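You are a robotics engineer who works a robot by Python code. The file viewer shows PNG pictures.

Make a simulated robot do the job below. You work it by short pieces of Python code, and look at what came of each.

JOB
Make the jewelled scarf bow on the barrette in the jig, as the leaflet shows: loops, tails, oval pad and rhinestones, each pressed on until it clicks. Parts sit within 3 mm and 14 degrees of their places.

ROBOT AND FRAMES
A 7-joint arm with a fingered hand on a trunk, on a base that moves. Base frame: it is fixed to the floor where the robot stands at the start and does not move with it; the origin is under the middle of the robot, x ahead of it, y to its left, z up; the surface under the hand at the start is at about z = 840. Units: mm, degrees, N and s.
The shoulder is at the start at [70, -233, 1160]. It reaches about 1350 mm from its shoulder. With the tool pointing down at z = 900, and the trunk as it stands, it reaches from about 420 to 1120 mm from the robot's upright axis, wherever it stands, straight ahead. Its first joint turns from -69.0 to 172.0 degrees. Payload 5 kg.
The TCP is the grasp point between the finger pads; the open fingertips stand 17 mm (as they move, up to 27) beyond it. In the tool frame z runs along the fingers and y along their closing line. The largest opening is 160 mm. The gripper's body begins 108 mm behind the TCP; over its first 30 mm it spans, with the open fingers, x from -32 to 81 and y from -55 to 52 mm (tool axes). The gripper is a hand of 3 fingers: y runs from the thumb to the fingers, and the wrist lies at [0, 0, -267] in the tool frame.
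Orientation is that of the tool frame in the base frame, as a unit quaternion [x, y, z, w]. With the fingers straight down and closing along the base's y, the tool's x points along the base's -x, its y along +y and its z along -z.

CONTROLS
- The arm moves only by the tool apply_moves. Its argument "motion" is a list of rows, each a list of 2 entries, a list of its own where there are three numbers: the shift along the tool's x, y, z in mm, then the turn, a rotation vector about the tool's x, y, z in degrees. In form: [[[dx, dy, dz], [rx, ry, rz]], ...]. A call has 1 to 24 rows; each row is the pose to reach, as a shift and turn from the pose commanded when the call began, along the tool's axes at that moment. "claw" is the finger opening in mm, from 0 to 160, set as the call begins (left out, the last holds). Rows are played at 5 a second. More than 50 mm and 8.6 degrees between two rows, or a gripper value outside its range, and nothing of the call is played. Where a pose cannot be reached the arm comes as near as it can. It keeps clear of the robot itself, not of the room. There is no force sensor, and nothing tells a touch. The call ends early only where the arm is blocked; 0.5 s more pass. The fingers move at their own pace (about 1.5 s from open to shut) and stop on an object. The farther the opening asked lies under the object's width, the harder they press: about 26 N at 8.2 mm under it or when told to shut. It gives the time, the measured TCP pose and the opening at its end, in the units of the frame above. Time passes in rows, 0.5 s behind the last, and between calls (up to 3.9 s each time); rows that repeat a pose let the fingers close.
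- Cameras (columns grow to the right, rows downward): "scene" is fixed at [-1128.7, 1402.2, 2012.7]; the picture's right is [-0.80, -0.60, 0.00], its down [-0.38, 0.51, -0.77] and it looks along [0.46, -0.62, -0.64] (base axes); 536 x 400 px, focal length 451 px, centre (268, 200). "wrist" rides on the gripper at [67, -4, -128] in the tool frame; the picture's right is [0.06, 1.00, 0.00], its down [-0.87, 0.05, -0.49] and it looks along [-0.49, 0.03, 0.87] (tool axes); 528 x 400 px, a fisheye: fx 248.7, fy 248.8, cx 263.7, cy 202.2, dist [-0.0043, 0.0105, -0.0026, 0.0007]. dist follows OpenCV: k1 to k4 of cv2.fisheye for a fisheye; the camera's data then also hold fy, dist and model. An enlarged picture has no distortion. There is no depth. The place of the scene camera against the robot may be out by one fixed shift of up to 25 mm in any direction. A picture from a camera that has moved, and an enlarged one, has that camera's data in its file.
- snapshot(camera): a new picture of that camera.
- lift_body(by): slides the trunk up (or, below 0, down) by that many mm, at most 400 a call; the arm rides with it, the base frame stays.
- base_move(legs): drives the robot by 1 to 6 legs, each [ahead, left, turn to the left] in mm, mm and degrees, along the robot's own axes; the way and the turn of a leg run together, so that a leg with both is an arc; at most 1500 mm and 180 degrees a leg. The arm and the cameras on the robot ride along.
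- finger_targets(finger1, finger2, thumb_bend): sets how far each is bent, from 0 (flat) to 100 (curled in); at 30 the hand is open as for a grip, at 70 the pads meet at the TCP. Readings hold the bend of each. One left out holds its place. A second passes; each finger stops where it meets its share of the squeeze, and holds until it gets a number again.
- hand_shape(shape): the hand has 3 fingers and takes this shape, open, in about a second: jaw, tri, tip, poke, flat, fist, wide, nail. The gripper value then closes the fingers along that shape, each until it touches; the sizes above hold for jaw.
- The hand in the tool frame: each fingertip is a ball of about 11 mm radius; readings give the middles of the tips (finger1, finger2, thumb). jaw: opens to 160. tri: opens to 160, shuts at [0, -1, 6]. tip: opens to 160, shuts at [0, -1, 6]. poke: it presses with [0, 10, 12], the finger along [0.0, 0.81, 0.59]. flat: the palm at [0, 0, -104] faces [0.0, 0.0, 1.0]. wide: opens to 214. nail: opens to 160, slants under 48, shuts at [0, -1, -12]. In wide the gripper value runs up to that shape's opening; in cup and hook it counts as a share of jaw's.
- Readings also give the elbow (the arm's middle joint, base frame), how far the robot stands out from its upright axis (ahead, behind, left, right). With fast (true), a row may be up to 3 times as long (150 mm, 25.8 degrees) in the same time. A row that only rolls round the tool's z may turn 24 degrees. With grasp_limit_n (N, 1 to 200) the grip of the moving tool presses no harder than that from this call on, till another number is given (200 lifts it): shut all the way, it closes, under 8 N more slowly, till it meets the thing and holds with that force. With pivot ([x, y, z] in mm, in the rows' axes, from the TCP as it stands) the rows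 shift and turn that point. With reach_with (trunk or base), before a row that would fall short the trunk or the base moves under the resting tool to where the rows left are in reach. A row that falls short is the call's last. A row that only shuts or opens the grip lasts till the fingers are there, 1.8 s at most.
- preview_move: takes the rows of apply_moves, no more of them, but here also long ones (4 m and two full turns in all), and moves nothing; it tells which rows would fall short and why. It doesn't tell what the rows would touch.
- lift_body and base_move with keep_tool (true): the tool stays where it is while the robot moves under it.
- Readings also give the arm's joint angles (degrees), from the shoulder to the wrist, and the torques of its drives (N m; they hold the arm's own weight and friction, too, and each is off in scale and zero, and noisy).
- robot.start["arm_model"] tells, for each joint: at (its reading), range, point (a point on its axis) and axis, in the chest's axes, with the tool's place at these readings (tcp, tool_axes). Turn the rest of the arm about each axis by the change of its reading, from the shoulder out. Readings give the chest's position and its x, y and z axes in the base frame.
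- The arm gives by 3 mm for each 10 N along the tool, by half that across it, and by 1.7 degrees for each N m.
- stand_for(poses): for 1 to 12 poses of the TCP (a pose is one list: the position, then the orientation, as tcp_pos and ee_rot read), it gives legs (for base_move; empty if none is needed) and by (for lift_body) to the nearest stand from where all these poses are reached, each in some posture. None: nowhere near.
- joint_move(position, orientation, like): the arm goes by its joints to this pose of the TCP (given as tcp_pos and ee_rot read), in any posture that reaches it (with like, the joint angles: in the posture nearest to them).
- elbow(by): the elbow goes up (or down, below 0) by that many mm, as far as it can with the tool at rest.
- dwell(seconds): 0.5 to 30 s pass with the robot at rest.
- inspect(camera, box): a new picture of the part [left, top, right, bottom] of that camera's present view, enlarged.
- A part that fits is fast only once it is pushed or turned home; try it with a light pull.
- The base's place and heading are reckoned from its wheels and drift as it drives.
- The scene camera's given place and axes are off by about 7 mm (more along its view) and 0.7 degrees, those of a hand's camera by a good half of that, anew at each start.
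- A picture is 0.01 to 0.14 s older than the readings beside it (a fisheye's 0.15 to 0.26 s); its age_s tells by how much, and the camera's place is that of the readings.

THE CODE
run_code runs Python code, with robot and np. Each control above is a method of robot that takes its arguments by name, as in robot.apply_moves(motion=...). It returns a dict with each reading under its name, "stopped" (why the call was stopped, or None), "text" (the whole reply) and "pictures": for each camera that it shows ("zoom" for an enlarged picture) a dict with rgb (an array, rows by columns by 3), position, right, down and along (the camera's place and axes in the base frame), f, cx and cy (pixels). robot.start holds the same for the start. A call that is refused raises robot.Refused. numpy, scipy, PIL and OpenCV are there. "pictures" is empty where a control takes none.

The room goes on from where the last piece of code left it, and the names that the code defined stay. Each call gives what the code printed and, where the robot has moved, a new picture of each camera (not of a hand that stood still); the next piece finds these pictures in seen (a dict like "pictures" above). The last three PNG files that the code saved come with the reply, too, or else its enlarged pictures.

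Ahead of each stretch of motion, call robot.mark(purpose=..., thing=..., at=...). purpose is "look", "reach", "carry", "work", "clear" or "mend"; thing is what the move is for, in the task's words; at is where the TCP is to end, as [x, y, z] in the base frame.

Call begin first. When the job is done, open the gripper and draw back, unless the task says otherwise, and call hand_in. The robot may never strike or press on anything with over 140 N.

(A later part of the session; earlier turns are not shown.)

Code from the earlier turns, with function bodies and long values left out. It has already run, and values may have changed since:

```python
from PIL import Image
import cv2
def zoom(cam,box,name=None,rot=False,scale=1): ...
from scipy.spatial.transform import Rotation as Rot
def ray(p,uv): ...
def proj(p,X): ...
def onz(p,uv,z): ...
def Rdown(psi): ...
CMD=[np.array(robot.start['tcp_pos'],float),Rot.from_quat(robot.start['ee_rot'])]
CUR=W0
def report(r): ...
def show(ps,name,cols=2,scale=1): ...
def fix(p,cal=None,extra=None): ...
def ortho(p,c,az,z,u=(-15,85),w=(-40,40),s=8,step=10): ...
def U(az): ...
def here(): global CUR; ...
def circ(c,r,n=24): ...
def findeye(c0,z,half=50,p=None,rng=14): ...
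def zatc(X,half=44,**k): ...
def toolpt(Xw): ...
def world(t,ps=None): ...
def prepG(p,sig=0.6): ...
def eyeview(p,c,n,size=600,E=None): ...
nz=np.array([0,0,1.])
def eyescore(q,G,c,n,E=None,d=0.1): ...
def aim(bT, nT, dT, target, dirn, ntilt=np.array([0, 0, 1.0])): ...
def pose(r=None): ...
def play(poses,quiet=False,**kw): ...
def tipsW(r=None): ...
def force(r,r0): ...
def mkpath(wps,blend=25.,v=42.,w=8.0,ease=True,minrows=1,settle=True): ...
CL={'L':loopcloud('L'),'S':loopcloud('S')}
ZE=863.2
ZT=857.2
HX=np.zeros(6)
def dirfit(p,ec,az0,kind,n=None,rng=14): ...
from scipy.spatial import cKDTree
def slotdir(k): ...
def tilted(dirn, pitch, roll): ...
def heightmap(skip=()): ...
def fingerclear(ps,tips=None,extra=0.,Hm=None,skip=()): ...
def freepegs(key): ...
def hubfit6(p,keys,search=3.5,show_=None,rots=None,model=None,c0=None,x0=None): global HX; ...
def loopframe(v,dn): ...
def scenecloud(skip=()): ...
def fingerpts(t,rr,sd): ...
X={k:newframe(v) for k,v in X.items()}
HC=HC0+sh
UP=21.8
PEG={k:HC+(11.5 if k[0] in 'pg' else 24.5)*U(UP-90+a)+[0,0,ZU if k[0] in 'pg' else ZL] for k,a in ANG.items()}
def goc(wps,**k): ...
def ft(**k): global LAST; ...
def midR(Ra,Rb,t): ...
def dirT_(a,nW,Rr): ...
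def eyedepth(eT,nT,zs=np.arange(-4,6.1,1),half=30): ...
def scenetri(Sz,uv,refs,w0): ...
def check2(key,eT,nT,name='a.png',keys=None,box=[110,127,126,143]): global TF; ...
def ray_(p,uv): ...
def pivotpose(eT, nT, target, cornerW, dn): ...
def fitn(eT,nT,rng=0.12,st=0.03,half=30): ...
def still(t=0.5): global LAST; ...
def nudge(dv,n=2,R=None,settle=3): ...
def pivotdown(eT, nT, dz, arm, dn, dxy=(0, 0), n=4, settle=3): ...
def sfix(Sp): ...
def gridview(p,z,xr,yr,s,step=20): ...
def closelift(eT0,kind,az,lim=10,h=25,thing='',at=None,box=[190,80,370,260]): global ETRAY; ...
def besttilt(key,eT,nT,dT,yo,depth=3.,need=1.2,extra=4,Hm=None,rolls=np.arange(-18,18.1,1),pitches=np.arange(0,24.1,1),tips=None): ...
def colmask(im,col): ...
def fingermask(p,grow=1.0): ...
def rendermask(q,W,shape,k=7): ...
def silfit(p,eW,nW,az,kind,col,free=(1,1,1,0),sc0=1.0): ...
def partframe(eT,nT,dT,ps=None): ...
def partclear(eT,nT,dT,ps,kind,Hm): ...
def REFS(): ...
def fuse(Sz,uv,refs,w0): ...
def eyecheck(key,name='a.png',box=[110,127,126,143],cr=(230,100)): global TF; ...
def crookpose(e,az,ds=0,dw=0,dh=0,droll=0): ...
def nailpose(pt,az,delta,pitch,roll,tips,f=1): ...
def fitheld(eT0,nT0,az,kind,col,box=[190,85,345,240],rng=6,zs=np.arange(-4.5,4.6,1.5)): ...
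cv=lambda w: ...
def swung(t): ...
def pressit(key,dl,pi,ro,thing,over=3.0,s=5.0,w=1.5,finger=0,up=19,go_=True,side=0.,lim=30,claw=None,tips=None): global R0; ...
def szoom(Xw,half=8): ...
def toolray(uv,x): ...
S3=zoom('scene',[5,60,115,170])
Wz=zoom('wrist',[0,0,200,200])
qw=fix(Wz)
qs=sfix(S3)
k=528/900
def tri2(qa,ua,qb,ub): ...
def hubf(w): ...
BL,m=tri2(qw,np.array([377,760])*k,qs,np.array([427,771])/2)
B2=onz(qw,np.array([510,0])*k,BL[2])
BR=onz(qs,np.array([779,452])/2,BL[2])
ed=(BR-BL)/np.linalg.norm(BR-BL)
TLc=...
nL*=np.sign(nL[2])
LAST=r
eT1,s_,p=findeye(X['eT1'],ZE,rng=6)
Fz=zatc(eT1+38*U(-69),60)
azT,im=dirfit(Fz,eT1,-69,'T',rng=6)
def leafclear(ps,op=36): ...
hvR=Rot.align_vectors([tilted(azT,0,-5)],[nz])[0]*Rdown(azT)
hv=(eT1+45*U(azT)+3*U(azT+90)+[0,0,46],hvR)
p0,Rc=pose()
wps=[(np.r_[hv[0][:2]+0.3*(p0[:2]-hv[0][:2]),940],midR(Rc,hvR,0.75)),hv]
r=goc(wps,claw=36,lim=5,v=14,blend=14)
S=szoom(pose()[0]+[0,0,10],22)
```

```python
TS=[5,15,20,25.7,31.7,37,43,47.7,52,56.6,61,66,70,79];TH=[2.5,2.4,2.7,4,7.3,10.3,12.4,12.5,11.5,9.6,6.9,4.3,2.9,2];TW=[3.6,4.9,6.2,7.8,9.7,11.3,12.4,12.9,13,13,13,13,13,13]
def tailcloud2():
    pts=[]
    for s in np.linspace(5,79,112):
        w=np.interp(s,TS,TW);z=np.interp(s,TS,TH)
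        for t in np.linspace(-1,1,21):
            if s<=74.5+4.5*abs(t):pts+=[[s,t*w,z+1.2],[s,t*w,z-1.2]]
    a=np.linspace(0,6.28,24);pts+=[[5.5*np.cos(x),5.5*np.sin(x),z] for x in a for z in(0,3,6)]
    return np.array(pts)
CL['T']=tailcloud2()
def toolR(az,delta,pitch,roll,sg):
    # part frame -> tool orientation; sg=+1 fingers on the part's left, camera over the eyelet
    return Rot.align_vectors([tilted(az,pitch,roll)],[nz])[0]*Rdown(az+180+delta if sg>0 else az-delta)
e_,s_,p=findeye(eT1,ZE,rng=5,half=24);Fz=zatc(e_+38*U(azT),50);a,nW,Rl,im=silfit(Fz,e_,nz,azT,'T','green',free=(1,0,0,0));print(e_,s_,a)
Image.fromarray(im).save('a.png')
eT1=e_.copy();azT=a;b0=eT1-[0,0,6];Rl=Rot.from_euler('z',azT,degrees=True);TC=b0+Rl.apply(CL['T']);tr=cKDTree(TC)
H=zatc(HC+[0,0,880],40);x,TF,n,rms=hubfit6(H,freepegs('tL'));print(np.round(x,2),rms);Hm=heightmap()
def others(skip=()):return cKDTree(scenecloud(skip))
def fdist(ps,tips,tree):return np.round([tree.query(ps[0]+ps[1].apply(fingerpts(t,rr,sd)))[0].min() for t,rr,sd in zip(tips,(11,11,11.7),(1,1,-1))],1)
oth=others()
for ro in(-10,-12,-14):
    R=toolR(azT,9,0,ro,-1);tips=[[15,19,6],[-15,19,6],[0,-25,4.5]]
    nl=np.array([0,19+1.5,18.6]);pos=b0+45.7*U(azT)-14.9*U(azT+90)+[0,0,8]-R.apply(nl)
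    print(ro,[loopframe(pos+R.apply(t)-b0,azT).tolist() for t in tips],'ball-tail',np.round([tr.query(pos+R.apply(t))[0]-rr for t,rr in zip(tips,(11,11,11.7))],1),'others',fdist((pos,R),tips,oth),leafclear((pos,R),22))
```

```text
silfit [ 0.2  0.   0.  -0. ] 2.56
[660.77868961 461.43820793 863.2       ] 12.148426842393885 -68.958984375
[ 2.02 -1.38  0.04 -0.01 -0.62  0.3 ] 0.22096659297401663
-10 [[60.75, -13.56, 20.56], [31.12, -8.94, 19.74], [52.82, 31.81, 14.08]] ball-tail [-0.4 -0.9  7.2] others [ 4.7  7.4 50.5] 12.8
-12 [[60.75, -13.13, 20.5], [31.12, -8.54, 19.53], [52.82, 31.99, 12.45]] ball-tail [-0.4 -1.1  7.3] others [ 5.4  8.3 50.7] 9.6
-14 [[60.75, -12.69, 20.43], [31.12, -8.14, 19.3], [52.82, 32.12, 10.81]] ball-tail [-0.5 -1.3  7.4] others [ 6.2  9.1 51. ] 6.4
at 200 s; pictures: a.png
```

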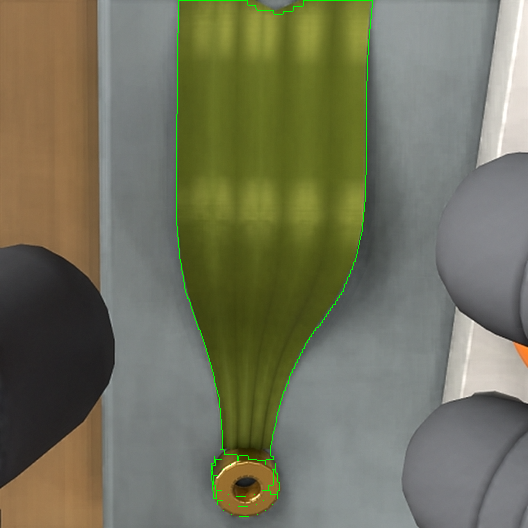

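```python
def tailgrip(e,az,sg,tips,wn=14.9,hn=8.,ro=13.5,dl=9,s=45.7):
    R=toolR(az,dl,0,sg*ro,sg);nl=(np.array(tips[0])+np.array(tips[1]))/2+[0,1.5,12.6]
    return (e-[0,0,6]+s*U(az)+sg*wn*U(az+90)+[0,0,hn]-R.apply(nl),R)
gp=tailgrip(eT1,azT,-1,[[15,19,6],[-15,19,6],[0,-25,4.5]])
r=goc([(gp[0]+[0,0,14],gp[1]),(gp[0]+[0,0,7],gp[1])],claw=19,lim=4,v=8,w=4,blend=4);still()
e_,s_,p=findeye(eT1,ZE,rng=5,half=24);Fz=zatc(e_+38*U(azT),62);a,nW,Rl,im=silfit(Fz,e_,nz,azT,'T','green',free=(1,0,0,0));print(e_,s_,a)
eT1=e_.copy();azT=a;b0=eT1-[0,0,6]
print([loopframe(t-b0,azT).tolist() for t in tipsW()],leafclear(pose(),22))
S=szoom(pose()[0],12);show([im,S],'a.png',scale=1.4)
```

```text
t 201.7 tcp [687.4 418.1 885.2] psi -78.1 err [0.4 1.  0.7] rot err [ 0.09 -0.1   0.13] w 20.0 stop None
  tips [[15.2, 19.8, 5.5], [-14.5, 19.7, 6.4], [0.2, -20.1, 3.9]] bend [65.0, 65.0, 65.0]
  q [113.0, -1.2, -120.6, 74.6, -70.0, 42.8, -6.7] tq [54.36, 4.72, 13.99, -9.55, -0.48, 0.29, -0.02]
silfit [-0.4  0.  -0.  -0. ] 2.66
[661.22868961 461.68820793 863.2       ] 8.613508800205711 -69.36587824027875
[[60.35, -14.69, 25.9], [30.66, -9.84, 24.7], [51.74, 26.88, 16.96]] 10.8
at 202 s; pictures: scene, wrist, a.png
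```

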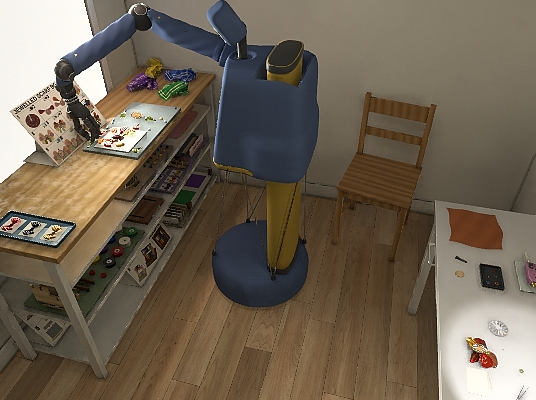

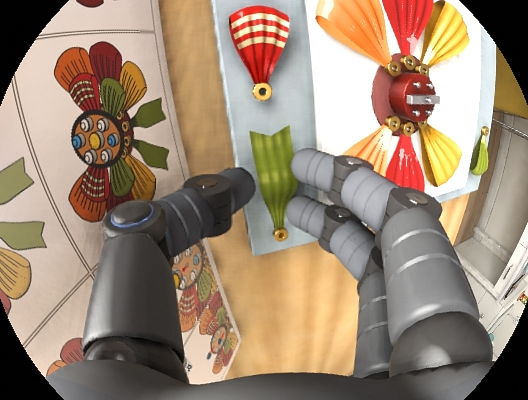

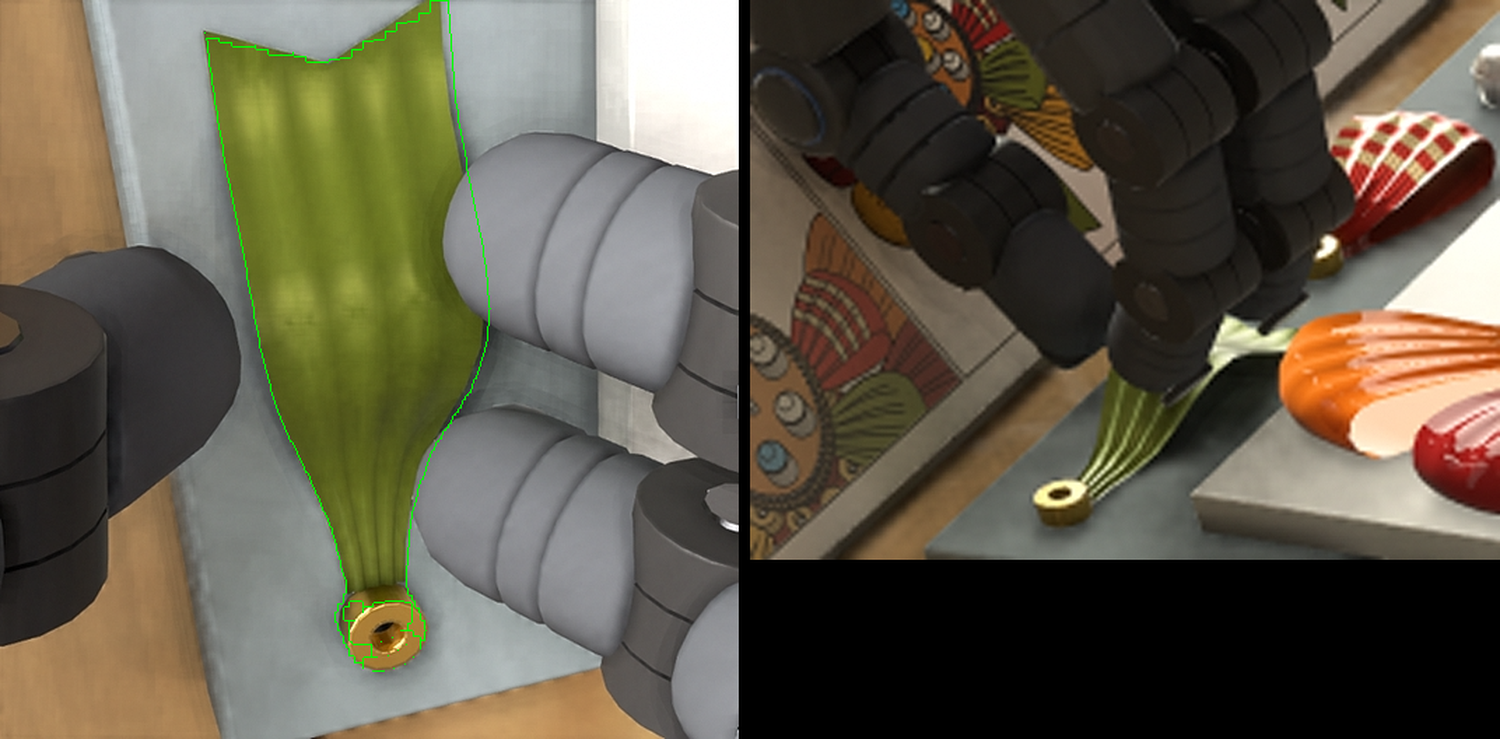

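```python
R0=dict(LAST)
r=nudge(1.0*U(azT+90)+[0,0,-5.4],n=3,settle=3)
print(force(LAST,R0))
e_,s_,p=findeye(eT1,ZE,rng=4,half=24);print(e_,s_,np.round(toolpt(e_),2));b0=e_-[0,0,6]
print([loopframe(t-b0,azT).tolist() for t in tipsW()],leafclear(pose(),22))
S=szoom(pose()[0],10);show([zatc(e_+38*U(azT),62),S],'a.png',scale=1.4)
```

```text
t 203.5 tcp [687.6 420.4 880.4] psi -78.1 err [-0.3  3.   1.3] rot err [ 0.09 -0.1   0.13] w 18.8 stop None
  tips [[15.6, 20.1, 6.4], [-14.5, 19.7, 6.4], [0.6, -20.6, 5.5]] bend [65.0, 65.0, 66.0]
  q [112.7, -1.4, -120.8, 74.3, -69.9, 42.6, -6.9] tq [53.06, 5.67, 12.67, -8.69, -0.41, 0.36, 0.3]
[-0.  -0.4  1.1]
[664.77868961 460.23820793 863.2       ] 6.209077540839547 [-44.32  10.14  16.52]
[[57.68, -16.1, 20.36], [27.99, -11.27, 19.14], [49.06, 25.46, 11.41]] 6.7
at 204 s; pictures: scene, wrist, a.png
```

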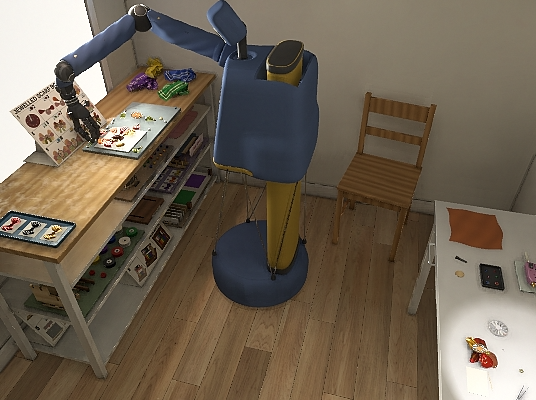

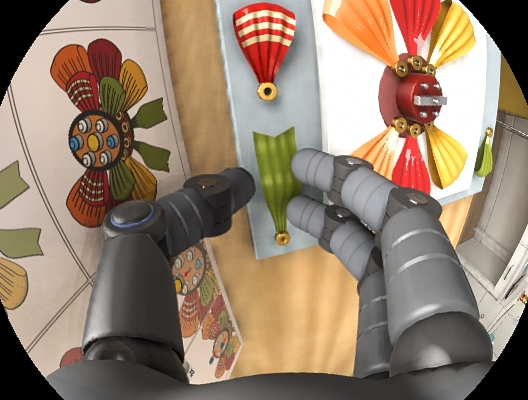

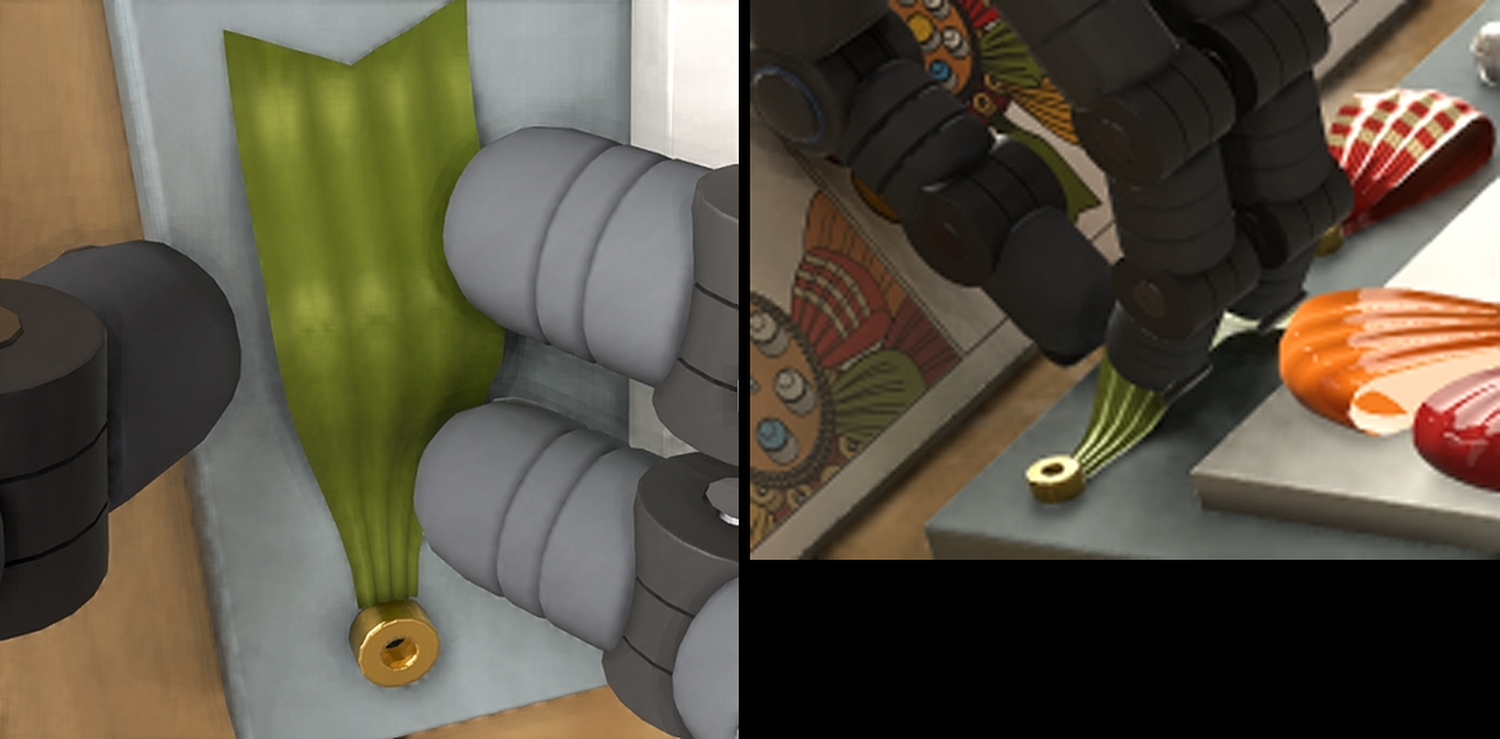

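```python
def findeye2(c0,n=nz,rng=3.,half=22,st=0.25):
    p=zatc(c0,half);q=fix(p);G=prepG(p,1.2);g=np.arange(-rng,rng+.01,st)
    s,c=max(((eyescore(q,G,c0+[u,v,0],n,d=0.18),(u,v)) for u in g for v in g));c=c0+[c[0],c[1],0]
    G=prepG(p,0.5);g=np.arange(-.25,.26,.0625);s,d_=max(((eyescore(q,G,c+[u,v,0],n),(u,v)) for u in g for v in g));c=c+[d_[0],d_[1],0]
    return c,s,p
e_,s_,p=findeye2(eT1);print(e_,s_)
e3,n3,sc,iv=fitn(toolpt(e_),pose()[1].inv().apply(nz),rng=0.15,st=0.05,half=22);print(np.round(e3,2),loopframe(pose()[1].apply(n3),azT),sc)
b0=e_-[0,0,6];print([loopframe(t-b0,azT).tolist() for t in tipsW()])
show([eyeview(p,e_,nz,528),iv],'a.png')
```

```text
[662.29118961 462.18820793 863.2       ] 16.344522
[-46.75  12.23  16.88] [-0.01 -0.05  1.  ] 16.344202
[[60.38, -14.46, 20.36], [30.69, -9.63, 19.14], [51.76, 27.11, 11.41]]
at 204 s; pictures: a.png
```

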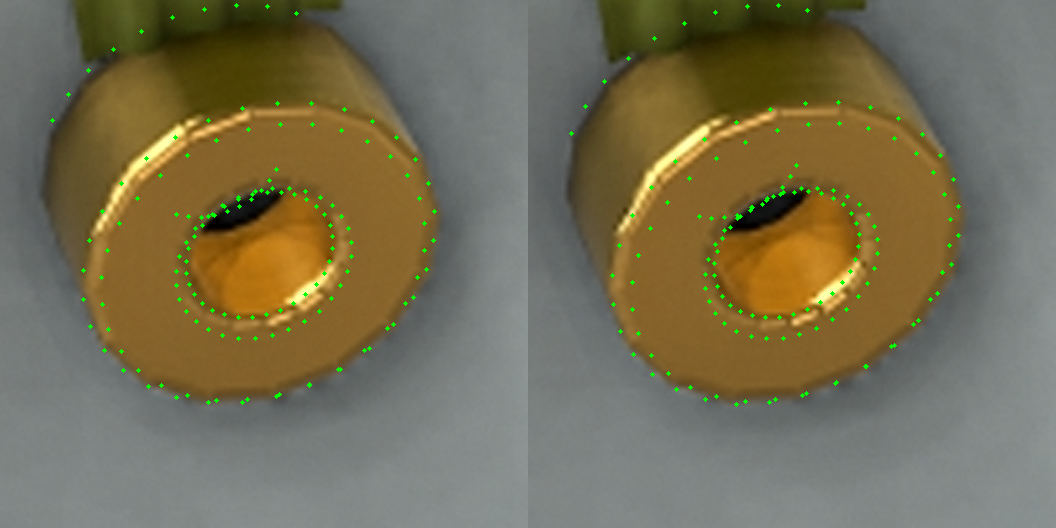

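```python
r=play([(CMD[0]+[0,0,-0.002*i],CMD[1]) for i in range(1,6)],claw=0,grasp_limit_n=4)
print(force(LAST,R0))
e_,s_,p=findeye2(e_,rng=5);print(e_,s_)
e3,n3,sc,iv=fitn(toolpt(e_),pose()[1].inv().apply(nz),rng=0.15,st=0.05,half=22);print(np.round(e3,2),loopframe(pose()[1].apply(n3),azT),sc)
b0=e_-[0,0,6];print([loopframe(t-b0,azT).tolist() for t in tipsW()])
S=szoom(pose()[0],10);show([zatc(e_+38*U(azT),62),S],'a.png',scale=1.4)
```

```text
t 205.1 tcp [687.9 420.4 880.5] psi -77.8 err [0.  3.  1.4] rot err [ 0.12 -0.23 -0.21] w 11.8 stop None
  tips [[15.0, 16.8, 7.3], [-15.5, 18.2, 6.2], [0.2, -18.1, 5.1]] bend [67.0, 66.0, 67.0]
  q [112.7, -1.3, -120.8, 74.3, -69.8, 42.6, -6.9] tq [52.77, 6.27, 13.91, -8.49, -0.32, 0.68, 0.13]
[ 0.8 -0.9  0.6]
[664.60368961 462.75070793 863.2       ] 15.90053
[-46.93  10.01  16.53] [ 0. -0.  1.] 15.819964
[[60.07, -13.52, 18.89], [29.71, -10.11, 19.14], [50.76, 22.74, 12.55]]
at 205 s; pictures: scene, wrist, a.png
```

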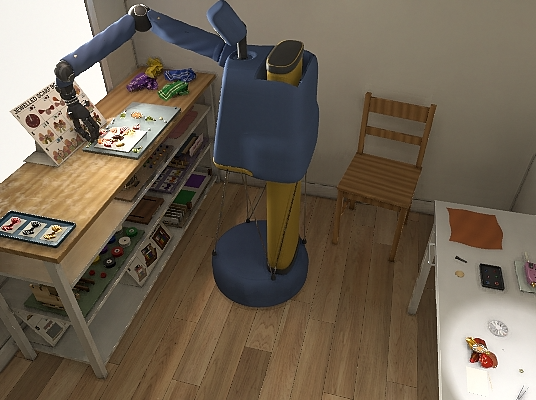

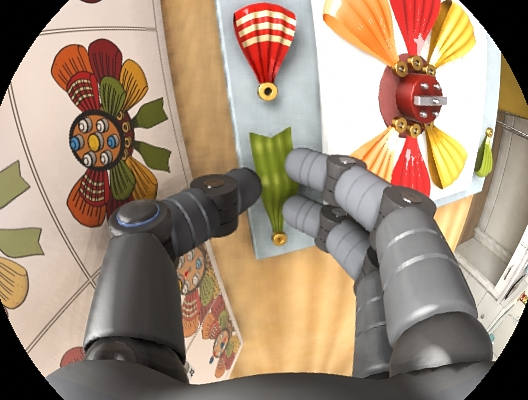

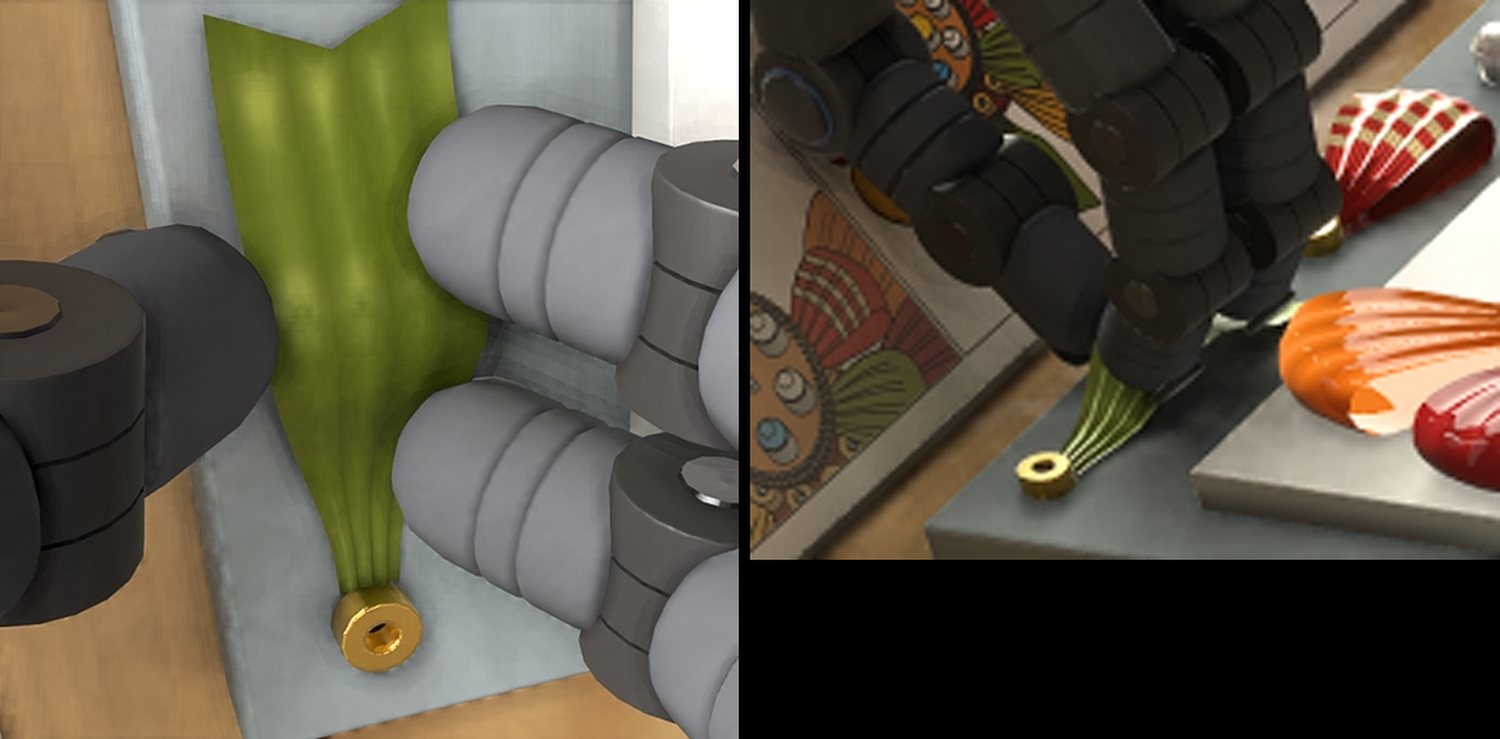

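```python
robot.mark(purpose='carry',thing='green tail',at=[532.,332.,893.])
r=nudge([0,0,1.5],n=2,settle=4)
def tailnow(e0,nrng=0.15):
    e_,s_,p=findeye2(e0,rng=4)
    e3,n3,sc,iv=fitn(toolpt(e_),pose()[1].inv().apply(nz),rng=nrng,st=0.05,half=22);print('eT',np.round(e3,2),'n',loopframe(pose()[1].apply(n3),azT),round(sc,1))
    b0=e_-[0,0,6];print([loopframe(t-b0,azT).tolist() for t in tipsW()])
    S=szoom(pose()[0],10);show([zatc(e_+38*U(azT),62),S],'a.png',scale=1.4);return e_
e_=tailnow(e_)
```

```text
t 206.4 tcp [688.2 419.  881.3] psi -78.0 err [0.3 1.6 0.7] rot err [ 0.   -0.03  0.13] w 11.6 stop None
  tips [[15.0, 16.8, 7.3], [-15.5, 18.2, 6.2], [0.2, -16.8, 4.9]] bend [66.0, 66.0, 67.0]
  q [112.8, -1.3, -120.7, 74.3, -69.9, 42.7, -6.9] tq [53.56, 4.22, 13.32, -9.08, -0.43, 0.48, -0.02]
eT [-48.75  10.08  19.4 ] n [-0. -0.  1.] 16.3
[[61.93, -13.05, 21.79], [31.57, -9.66, 21.98], [52.4, 22.0, 15.93]]
at 206 s; pictures: scene, wrist, a.png
```

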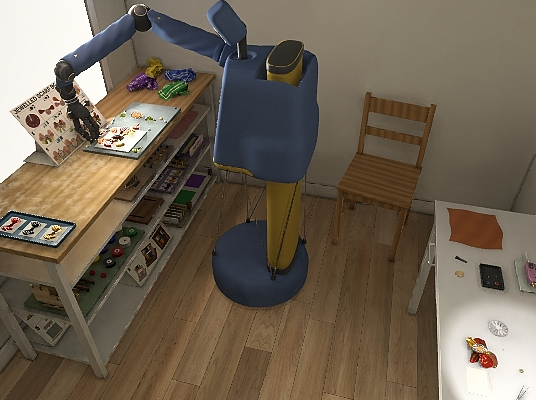

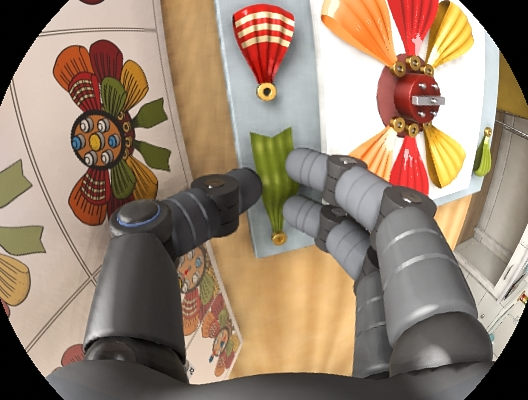

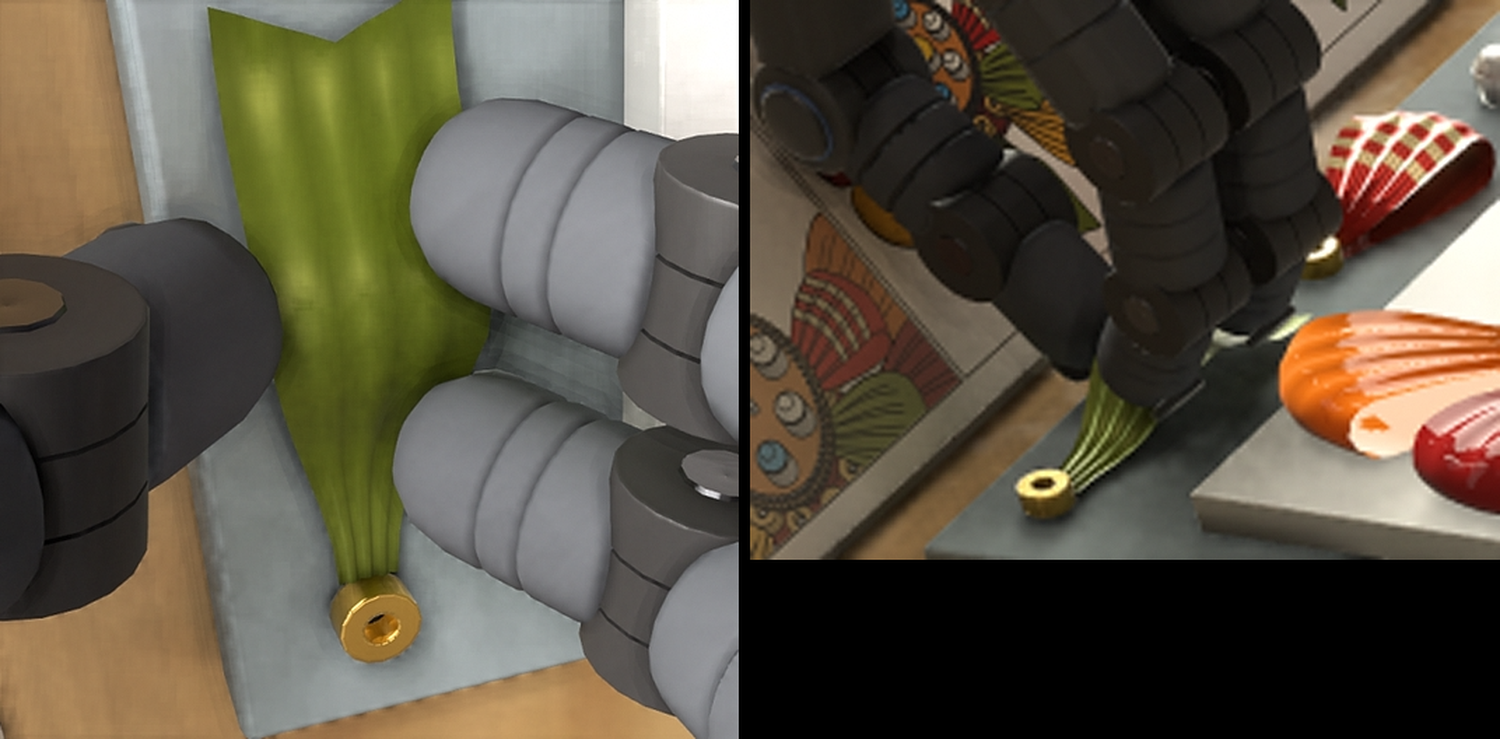

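```python
eT=np.array([-46.93,10.01,16.53]);Rr=pose()[1];nT=Rr.inv().apply(nz)
r=play([(CMD[0]+[0,0,z]-l*U(azT+90),CMD[1]) for z,l in((4,0),(12,0),(24,0),(35,2),(41,4),(42,4.5),(42.01,4.5),(42.02,4.5))])
def fitheld2(eT0,nT0,az,kind,col,zs=np.arange(-4.5,4.6,1.5),half=66,mid=38):
    Rr=pose()[1];c0,s,_=findeye2(world(eT0),Rr.apply(nT0),rng=2.5);eT_=toolpt(c0);n_=np.array(nT0,float)
    eT_,iv=eyedepth(eT_,n_,zs,half=22);eT_,n_,sc,iv=fitn(eT_,n_,half=22)
    Fz=zatc(world(eT_)+mid*U(az),half)
    a,nW,Rl,im=silfit(Fz,world(eT_),Rr.apply(n_),az,kind,col,free=(1,1,0,0))
    print('n by outline',np.round(Rr.inv().apply(nW),3))
    dT_=dirT_(a,Rr.apply(n_),Rr);print('eT',np.round(eT_,2),'nT',np.round(n_,3),'dT',np.round(dT_,3),'az %.1f'%a,round(sc,1))
    b0,Rl=partframe(eT_,n_,dT_)
    print('tips in the part frame',[np.round(Rl.inv().apply(t-b0),1).tolist() for t in tipsW()])
    show([iv,im],'a.png');return eT_,n_,dT_
print(np.round(nT,3))
e5,n5,d5=fitheld2(eT,nT,azT,'T','green')
```

```text
t 208.1 tcp [684.8 417.9 923.6] psi -77.9 err [1.1 2.  1. ] rot err [ 0.1  -0.09 -0.03] w 11.6 stop None
  tips [[15.0, 16.8, 7.3], [-15.5, 18.2, 6.2], [0.2, -16.8, 4.9]] bend [66.0, 66.0, 67.0]
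  q [115.4, -1.1, -119.7, 74.6, -72.0, 44.9, -7.7] tq [51.83, 6.72, 13.2, -8.69, -0.43, 0.34, -0.11]
[ 0.039  0.227 -0.973]
[(np.float64(13.0), np.float64(14.18)), (np.float64(14.1), np.float64(14.5)), (np.float64(15.3), np.float64(14.96)), (np.float64(16.5), np.float64(15.23)), (np.float64(17.6), np.float64(15.27)), (np.float64(18.8), np.float64(15.42)), (np.float64(20.0), np.float64(15.47))]
silfit [-1.9  5.2 -0.  -0. ] 3.09
n by outline [ 0.128  0.212 -0.969]
eT [-49.3   10.13  19.97] nT [ 0.039  0.227 -0.973] dT [ 0.992 -0.122  0.011] az -71.2 15.7
tips in the part frame [[62.9, -11.0, 22.4], [32.4, -8.6, 22.5], [52.2, 23.7, 16.5]]
at 208 s; pictures: scene, wrist, a.png
```

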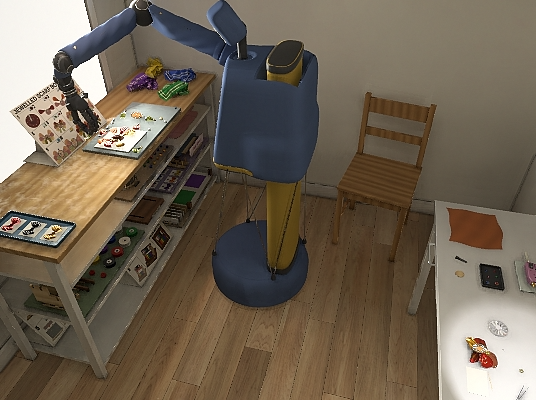

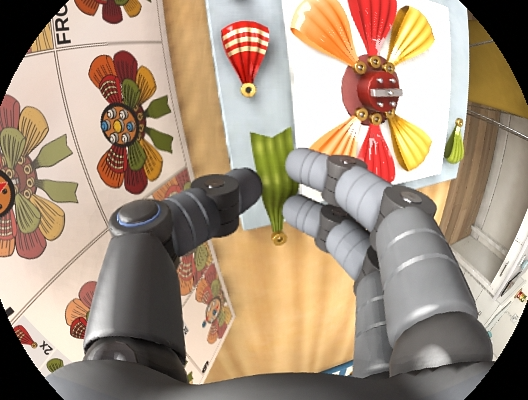

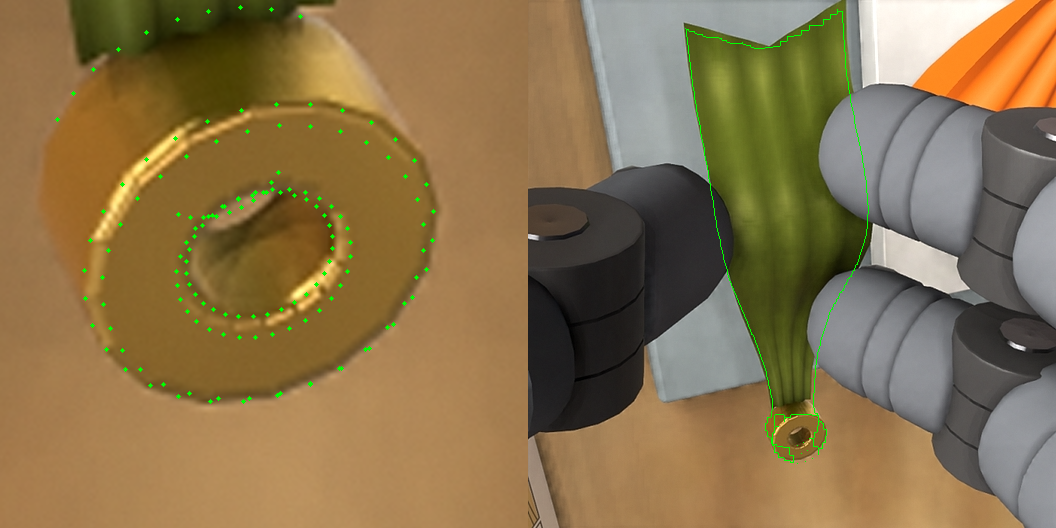

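```python
ray0=(eT-np.array([67,-4,-128]));eT=eT+ray0/ray0[2]*0.8;print(eT)
Rr=pose()[1];Fz=zatc(world(eT)+38*U(azT),66);a,nW,Rl,im=silfit(Fz,world(eT),Rr.apply(nT),azT,'T','green',free=(1,0,0,0));dT=dirT_(a,Rr.apply(nT),Rr);print(dT)
TF=lambda Y:np.array(Y)+[0,-0.3,0.3];HX[5]=0.1;Hm=heightmap()
for yo in(0,2,4):print(yo,besttilt('tL',eT,nT,dT,yo,depth=3.3,Hm=Hm,need=1.5,extra=1,rolls=np.arange(-10,8,1.),pitches=np.arange(1,14,1.))[:3])
```

```text
[-47.5606234   10.08754791  17.33      ]
silfit [-1.  0. -0. -0.] 3.37
[ 0.99055092 -0.13692108  0.00784186]
0 [(np.float64(1.0), np.float64(0.0), np.float64(1.0), array([4.9, 2. , 1.5]), array([2.8, 0.8, 1.3])), (np.float64(2.0), np.float64(0.0), np.float64(2.0), array([5.8, 2.5, 2.3]), array([3.7, 1.5, 2. ])), (np.float64(2.0), np.float64(-1.0), np.float64(2.2), array([6.2, 3.7, 1.7]), array([6.5, 1.8, 1.5]))]
2 [(np.float64(1.0), np.float64(0.0), np.float64(1.0), array([9.1, 2.5, 1.5]), array([9. , 2. , 1.3])), (np.float64(1.0), np.float64(1.0), np.float64(1.4), array([8.7, 2.2, 2. ]), array([8.5, 1.7, 1.8])), (np.float64(2.0), np.float64(0.0), np.float64(2.0), array([10.1,  3.6,  2.3]), array([6.1, 2.5, 2. ]))]
4 [(np.float64(1.0), np.float64(0.0), np.float64(1.0), array([10.2,  4.1,  1.5]), array([10.4,  3.9,  1.3])), (np.float64(1.0), np.float64(1.0), np.float64(1.4), array([9.9, 3.8, 2. ]), array([10.1,  2.4,  1.8])), (np.float64(2.0), np.float64(0.0), np.float64(2.0), array([11.1,  4.7,  2.3]), array([11.3,  4.5,  2. ]))]
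at 208 s; pictures: 1017_zoom.png
```

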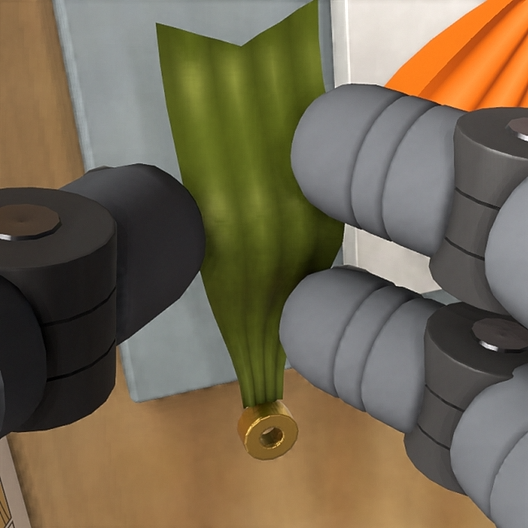

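```python
dn=slotdir('tL');bT=eT-6*nT
tp=aim(bT,nT,dT,TF(PEG['tL'])+[0,0,6.5],dn,tilted(dn,3,-1))
p0,Rc=pose()
wps=[(np.array([585,395,924.]),midR(Rc,tp[1],0.5)),(tp[0]+[-5,4,17],midR(Rc,tp[1],0.96)),tp]
rows=mkpath(wps,v=30,blend=22)
print([(fingerclear(q_,Hm=Hm).min(),partclear(eT,nT,dT,q_,'T',Hm)) for q_ in rows])
print([(np.round(np.linalg.norm((world(bT,q_)-HC)[:2])),round(world(bT,q_)[2])) for q_ in rows])
robot.mark(purpose='carry',thing='green tail',at=[float(v) for v in tp[0]-[0,0,11]])
r=goc(wps,v=30,blend=22);still()
eT,d=check2('tL',eT,nT)
Sz=zoom('scene',[110,127,126,143]);Image.fromarray(Sz['rgb'][130:330,180:448]).resize((1072,800),Image.LANCZOS).save('b.png')
```

```text
[(np.float64(32.0), np.float64(33.9)), (np.float64(25.6), np.float64(25.1)), (np.float64(25.3), np.float64(23.4)), (np.float64(21.0), np.float64(23.6)), (np.float64(17.8), np.float64(20.8)), (np.float64(19.8), np.float64(20.6)), (np.float64(23.9), np.float64(21.7)), (np.float64(24.9), np.float64(19.0)), (np.float64(24.4), np.float64(18.4)), (np.float64(24.9), np.float64(19.1)), (np.float64(24.1), np.float64(20.0)), (np.float64(23.9), np.float64(22.6)), (np.float64(24.5), np.float64(21.6)), (np.float64(16.9), np.float64(19.7)), (np.float64(12.6), np.float64(13.6)), (np.float64(12.3), np.float64(13.3))]
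[(np.float64(135.0), 900), (np.float64(131.0), 900), (np.float64(126.0), 900), (np.float64(121.0), 901), (np.float64(116.0), 901), (np.float64(111.0), 901), (np.float64(102.0), 900), (np.float64(91.0), 900), (np.float64(77.0), 899), (np.float64(62.0), 898), (np.float64(47.0), 898), (np.float64(35.0), 897), (np.float64(30.0), 895), (np.float64(27.0), 885), (np.float64(25.0), 879), (np.float64(25.0), 879)]
t 211.5 tcp [531.9 322.7 902.6] psi 176.7 err [ 1.4  1.5 -1.2] rot err [-0.15  0.32 -0.19] w 11.6 stop None
  tips [[15.0, 16.8, 7.3], [-15.5, 18.2, 6.2], [0.2, -16.8, 4.9]] bend [66.0, 66.0, 67.0]
  q [105.1, 22.2, -95.7, 118.6, -68.5, 9.2, 124.7] tq [45.24, 0.98, 18.0, -3.36, 0.4, -0.02, -0.1]
[(np.float64(17.7), np.float64(17.61))]
hub [ 1.01 -1.31  1.31 -0.21 -0.24  0.13] 0.26 eT [-47.17   9.72  17.68] eyelet bottom - peg top [0.05 0.23 5.22] loopframe [-0.07 -0.23  5.22]
at 212 s; pictures: scene, wrist, a.png, b.png
```

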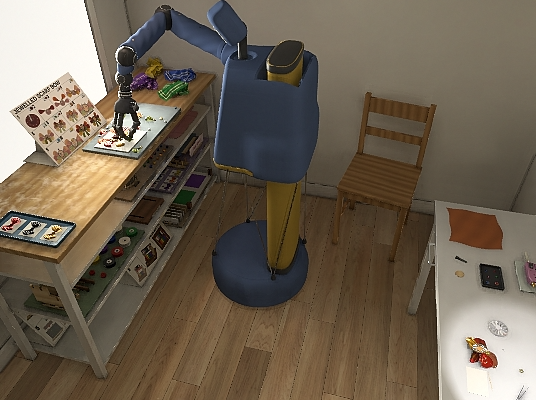

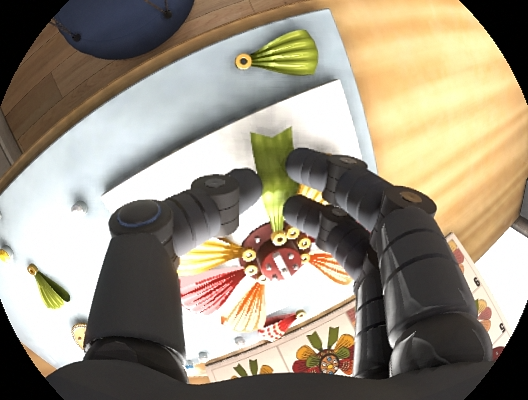

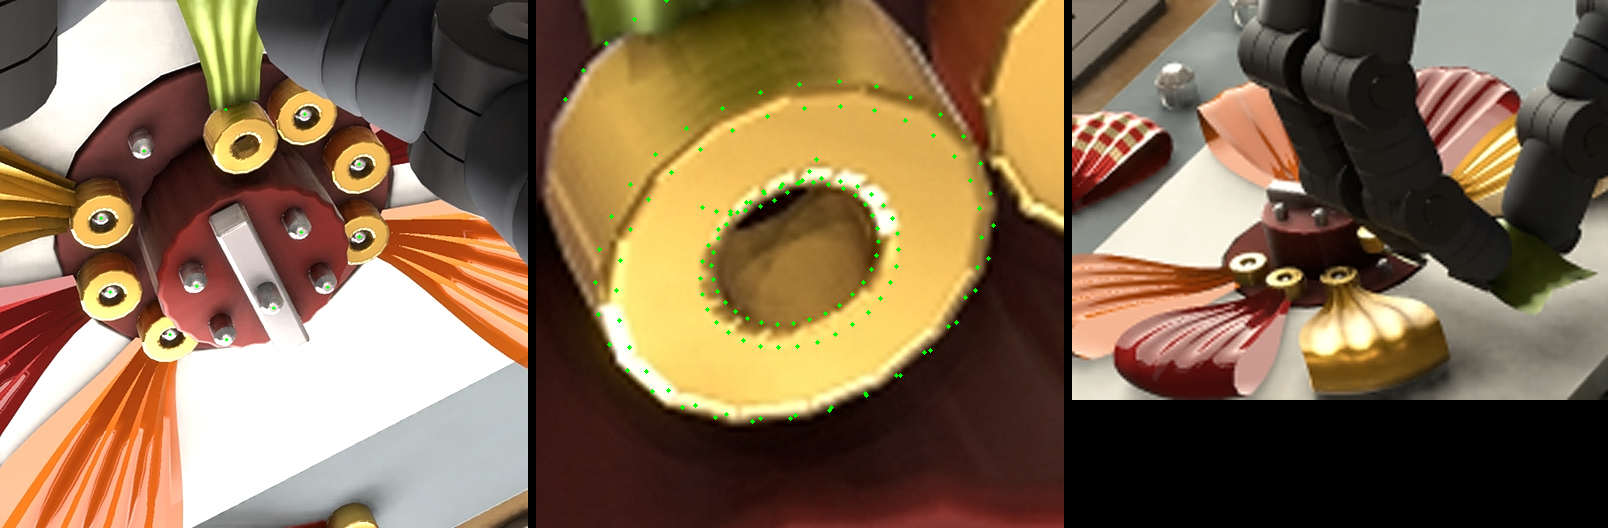

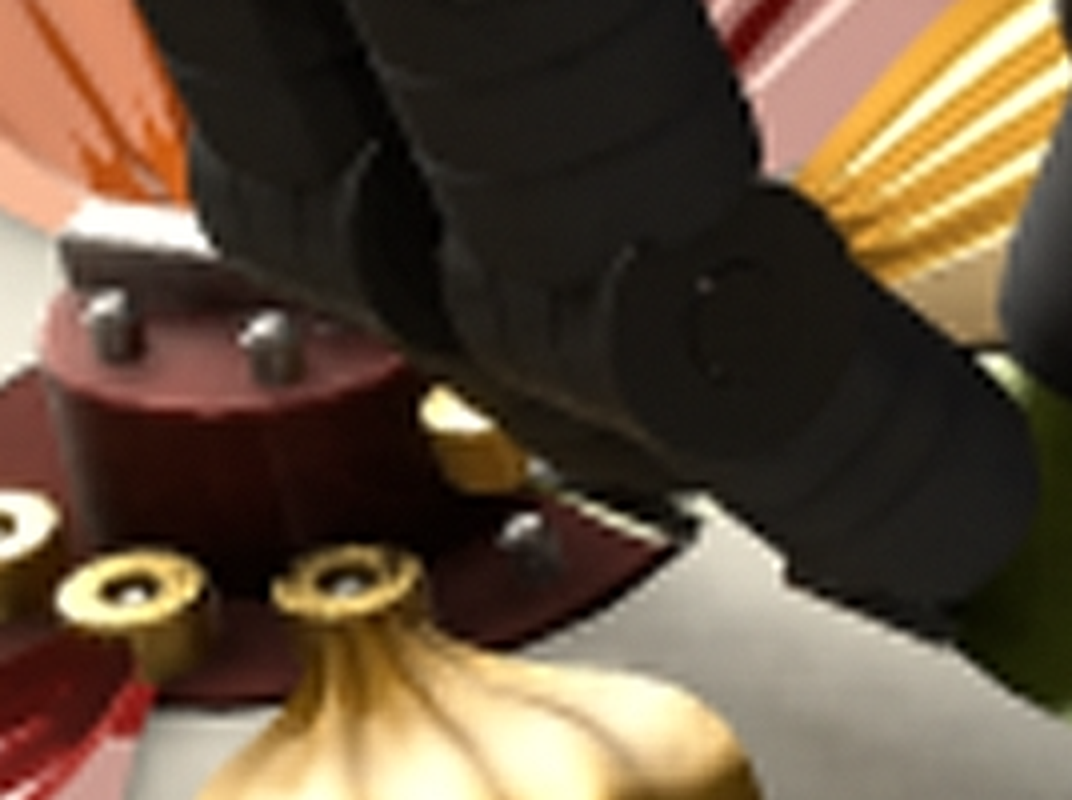

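```python
def sceneover(Sz,refs,eTs,nT,win,sc=6):
    off=np.mean([np.array(u_)-proj(Sz,X_)[0] for X_,u_ in refs],0);print('res',[np.round(np.array(u_)-proj(Sz,X_)[0]-off,1).tolist() for X_,u_ in refs])
    nW=pose()[1].apply(nT);Q=Rot.align_vectors([nW],[nz])[0];ims=[]
    for e_ in eTs:
        w=world(e_);x0,y0,x1,y1=win;im=cv2.resize(Sz['rgb'][y0:y1,x0:x1],None,fx=sc,fy=sc,interpolation=cv2.INTER_CUBIC)
        for pts in (w+Q.apply(circ([0,0,-0.2],5.3,32)),w+Q.apply(circ([0,0,-5.8],5.3,32))):
            for u,v in (proj(Sz,pts)+off-[x0,y0])*sc:cv2.circle(im,(int(u),int(v)),1,(0,255,0),-1)
        ims.append(im)
    return ims
def alongray(eT,dz):
    r_=toolpt(fix(CUR)['position']);v=eT-r_;return eT+v/v[2]*dz
refs=[(TF(PEG['dL'])+[0,0,1.3],(180+131/4,130+589/4)),(TF(PEG['yL'])+[0,0,1.3],(180+346/4,130+580/4)),(TF(PEG['tL']),(180+521/4,130+516/4))]
show(sceneover(Sz,refs,[alongray(eT,z) for z in(-2,-1,0,1)],nT,(270,210,340,280)),'a.png',cols=4)
for z in(-2,-1,0,1):print(z,np.round(world(alongray(eT,z)-6*nT)-TF(PEG['tL']),2))
e4,iv=eyedepth(eT,nT,np.arange(-6,4.1,1.5),half=22)
```

```text
res [[0.7, 1.4], [0.4, 1.1], [-1.1, -2.5]]
-2 [-1.36 -0.39  7.25]
-1 [-0.66 -0.08  6.23]
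0 [0.05 0.23 5.22]
1 [0.76 0.54 4.2 ]
[(np.float64(13.0), np.float64(16.46)), (np.float64(14.2), np.float64(16.92)), (np.float64(15.3), np.float64(17.14)), (np.float64(16.5), np.float64(17.41)), (np.float64(17.7), np.float64(17.6)), (np.float64(18.9), np.float64(17.61)), (np.float64(20.0), np.float64(17.67))]
at 212 s; pictures: a.png
```

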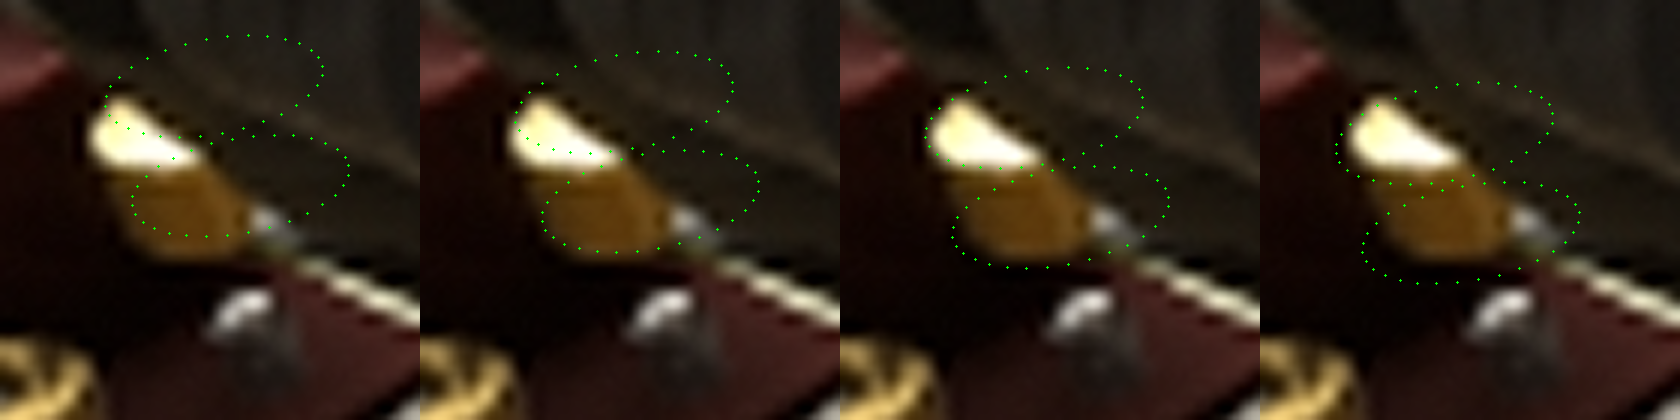

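```python
eT=alongray(eT,-0.5)
robot.mark(purpose='work',thing='green tail',at=[float(v) for v in pose()[0]-[0,0,10]])
r=nudge([0.3,-0.1,-5.2],n=2,settle=4)
eT,d=check2('tL',eT,nT)
Sz=zoom('scene',[110,127,126,143]);show(sceneover(Sz,refs[:2],[eT],nT,(270,210,340,280),sc=9),'b.png',cols=1)
```

```text
t 213.3 tcp [531.3 322.6 898.8] psi 176.8 err [0.5 1.5 0.2] rot err [-0.03  0.21 -0.31] w 11.6 stop None
  tips [[15.0, 16.8, 7.3], [-15.5, 18.2, 6.2], [0.2, -16.8, 4.9]] bend [66.0, 66.0, 67.0]
  q [104.7, 22.1, -95.9, 118.5, -68.4, 8.7, 124.4] tq [44.87, 1.5, 19.05, -3.49, 0.3, 0.04, -0.04]
[(np.float64(17.2), np.float64(17.85))]
hub [-0.68 -1.99  0.01 -0.1  -0.31  0.11] 0.3 eT [-46.8    9.51  17.18] eyelet bottom - peg top [-0.58  0.3   0.85] loopframe [ 0.56 -0.34  0.85]
res [[0.1, 0.2], [-0.1, -0.2]]
at 213 s; pictures: scene, wrist, a.png, b.png
```

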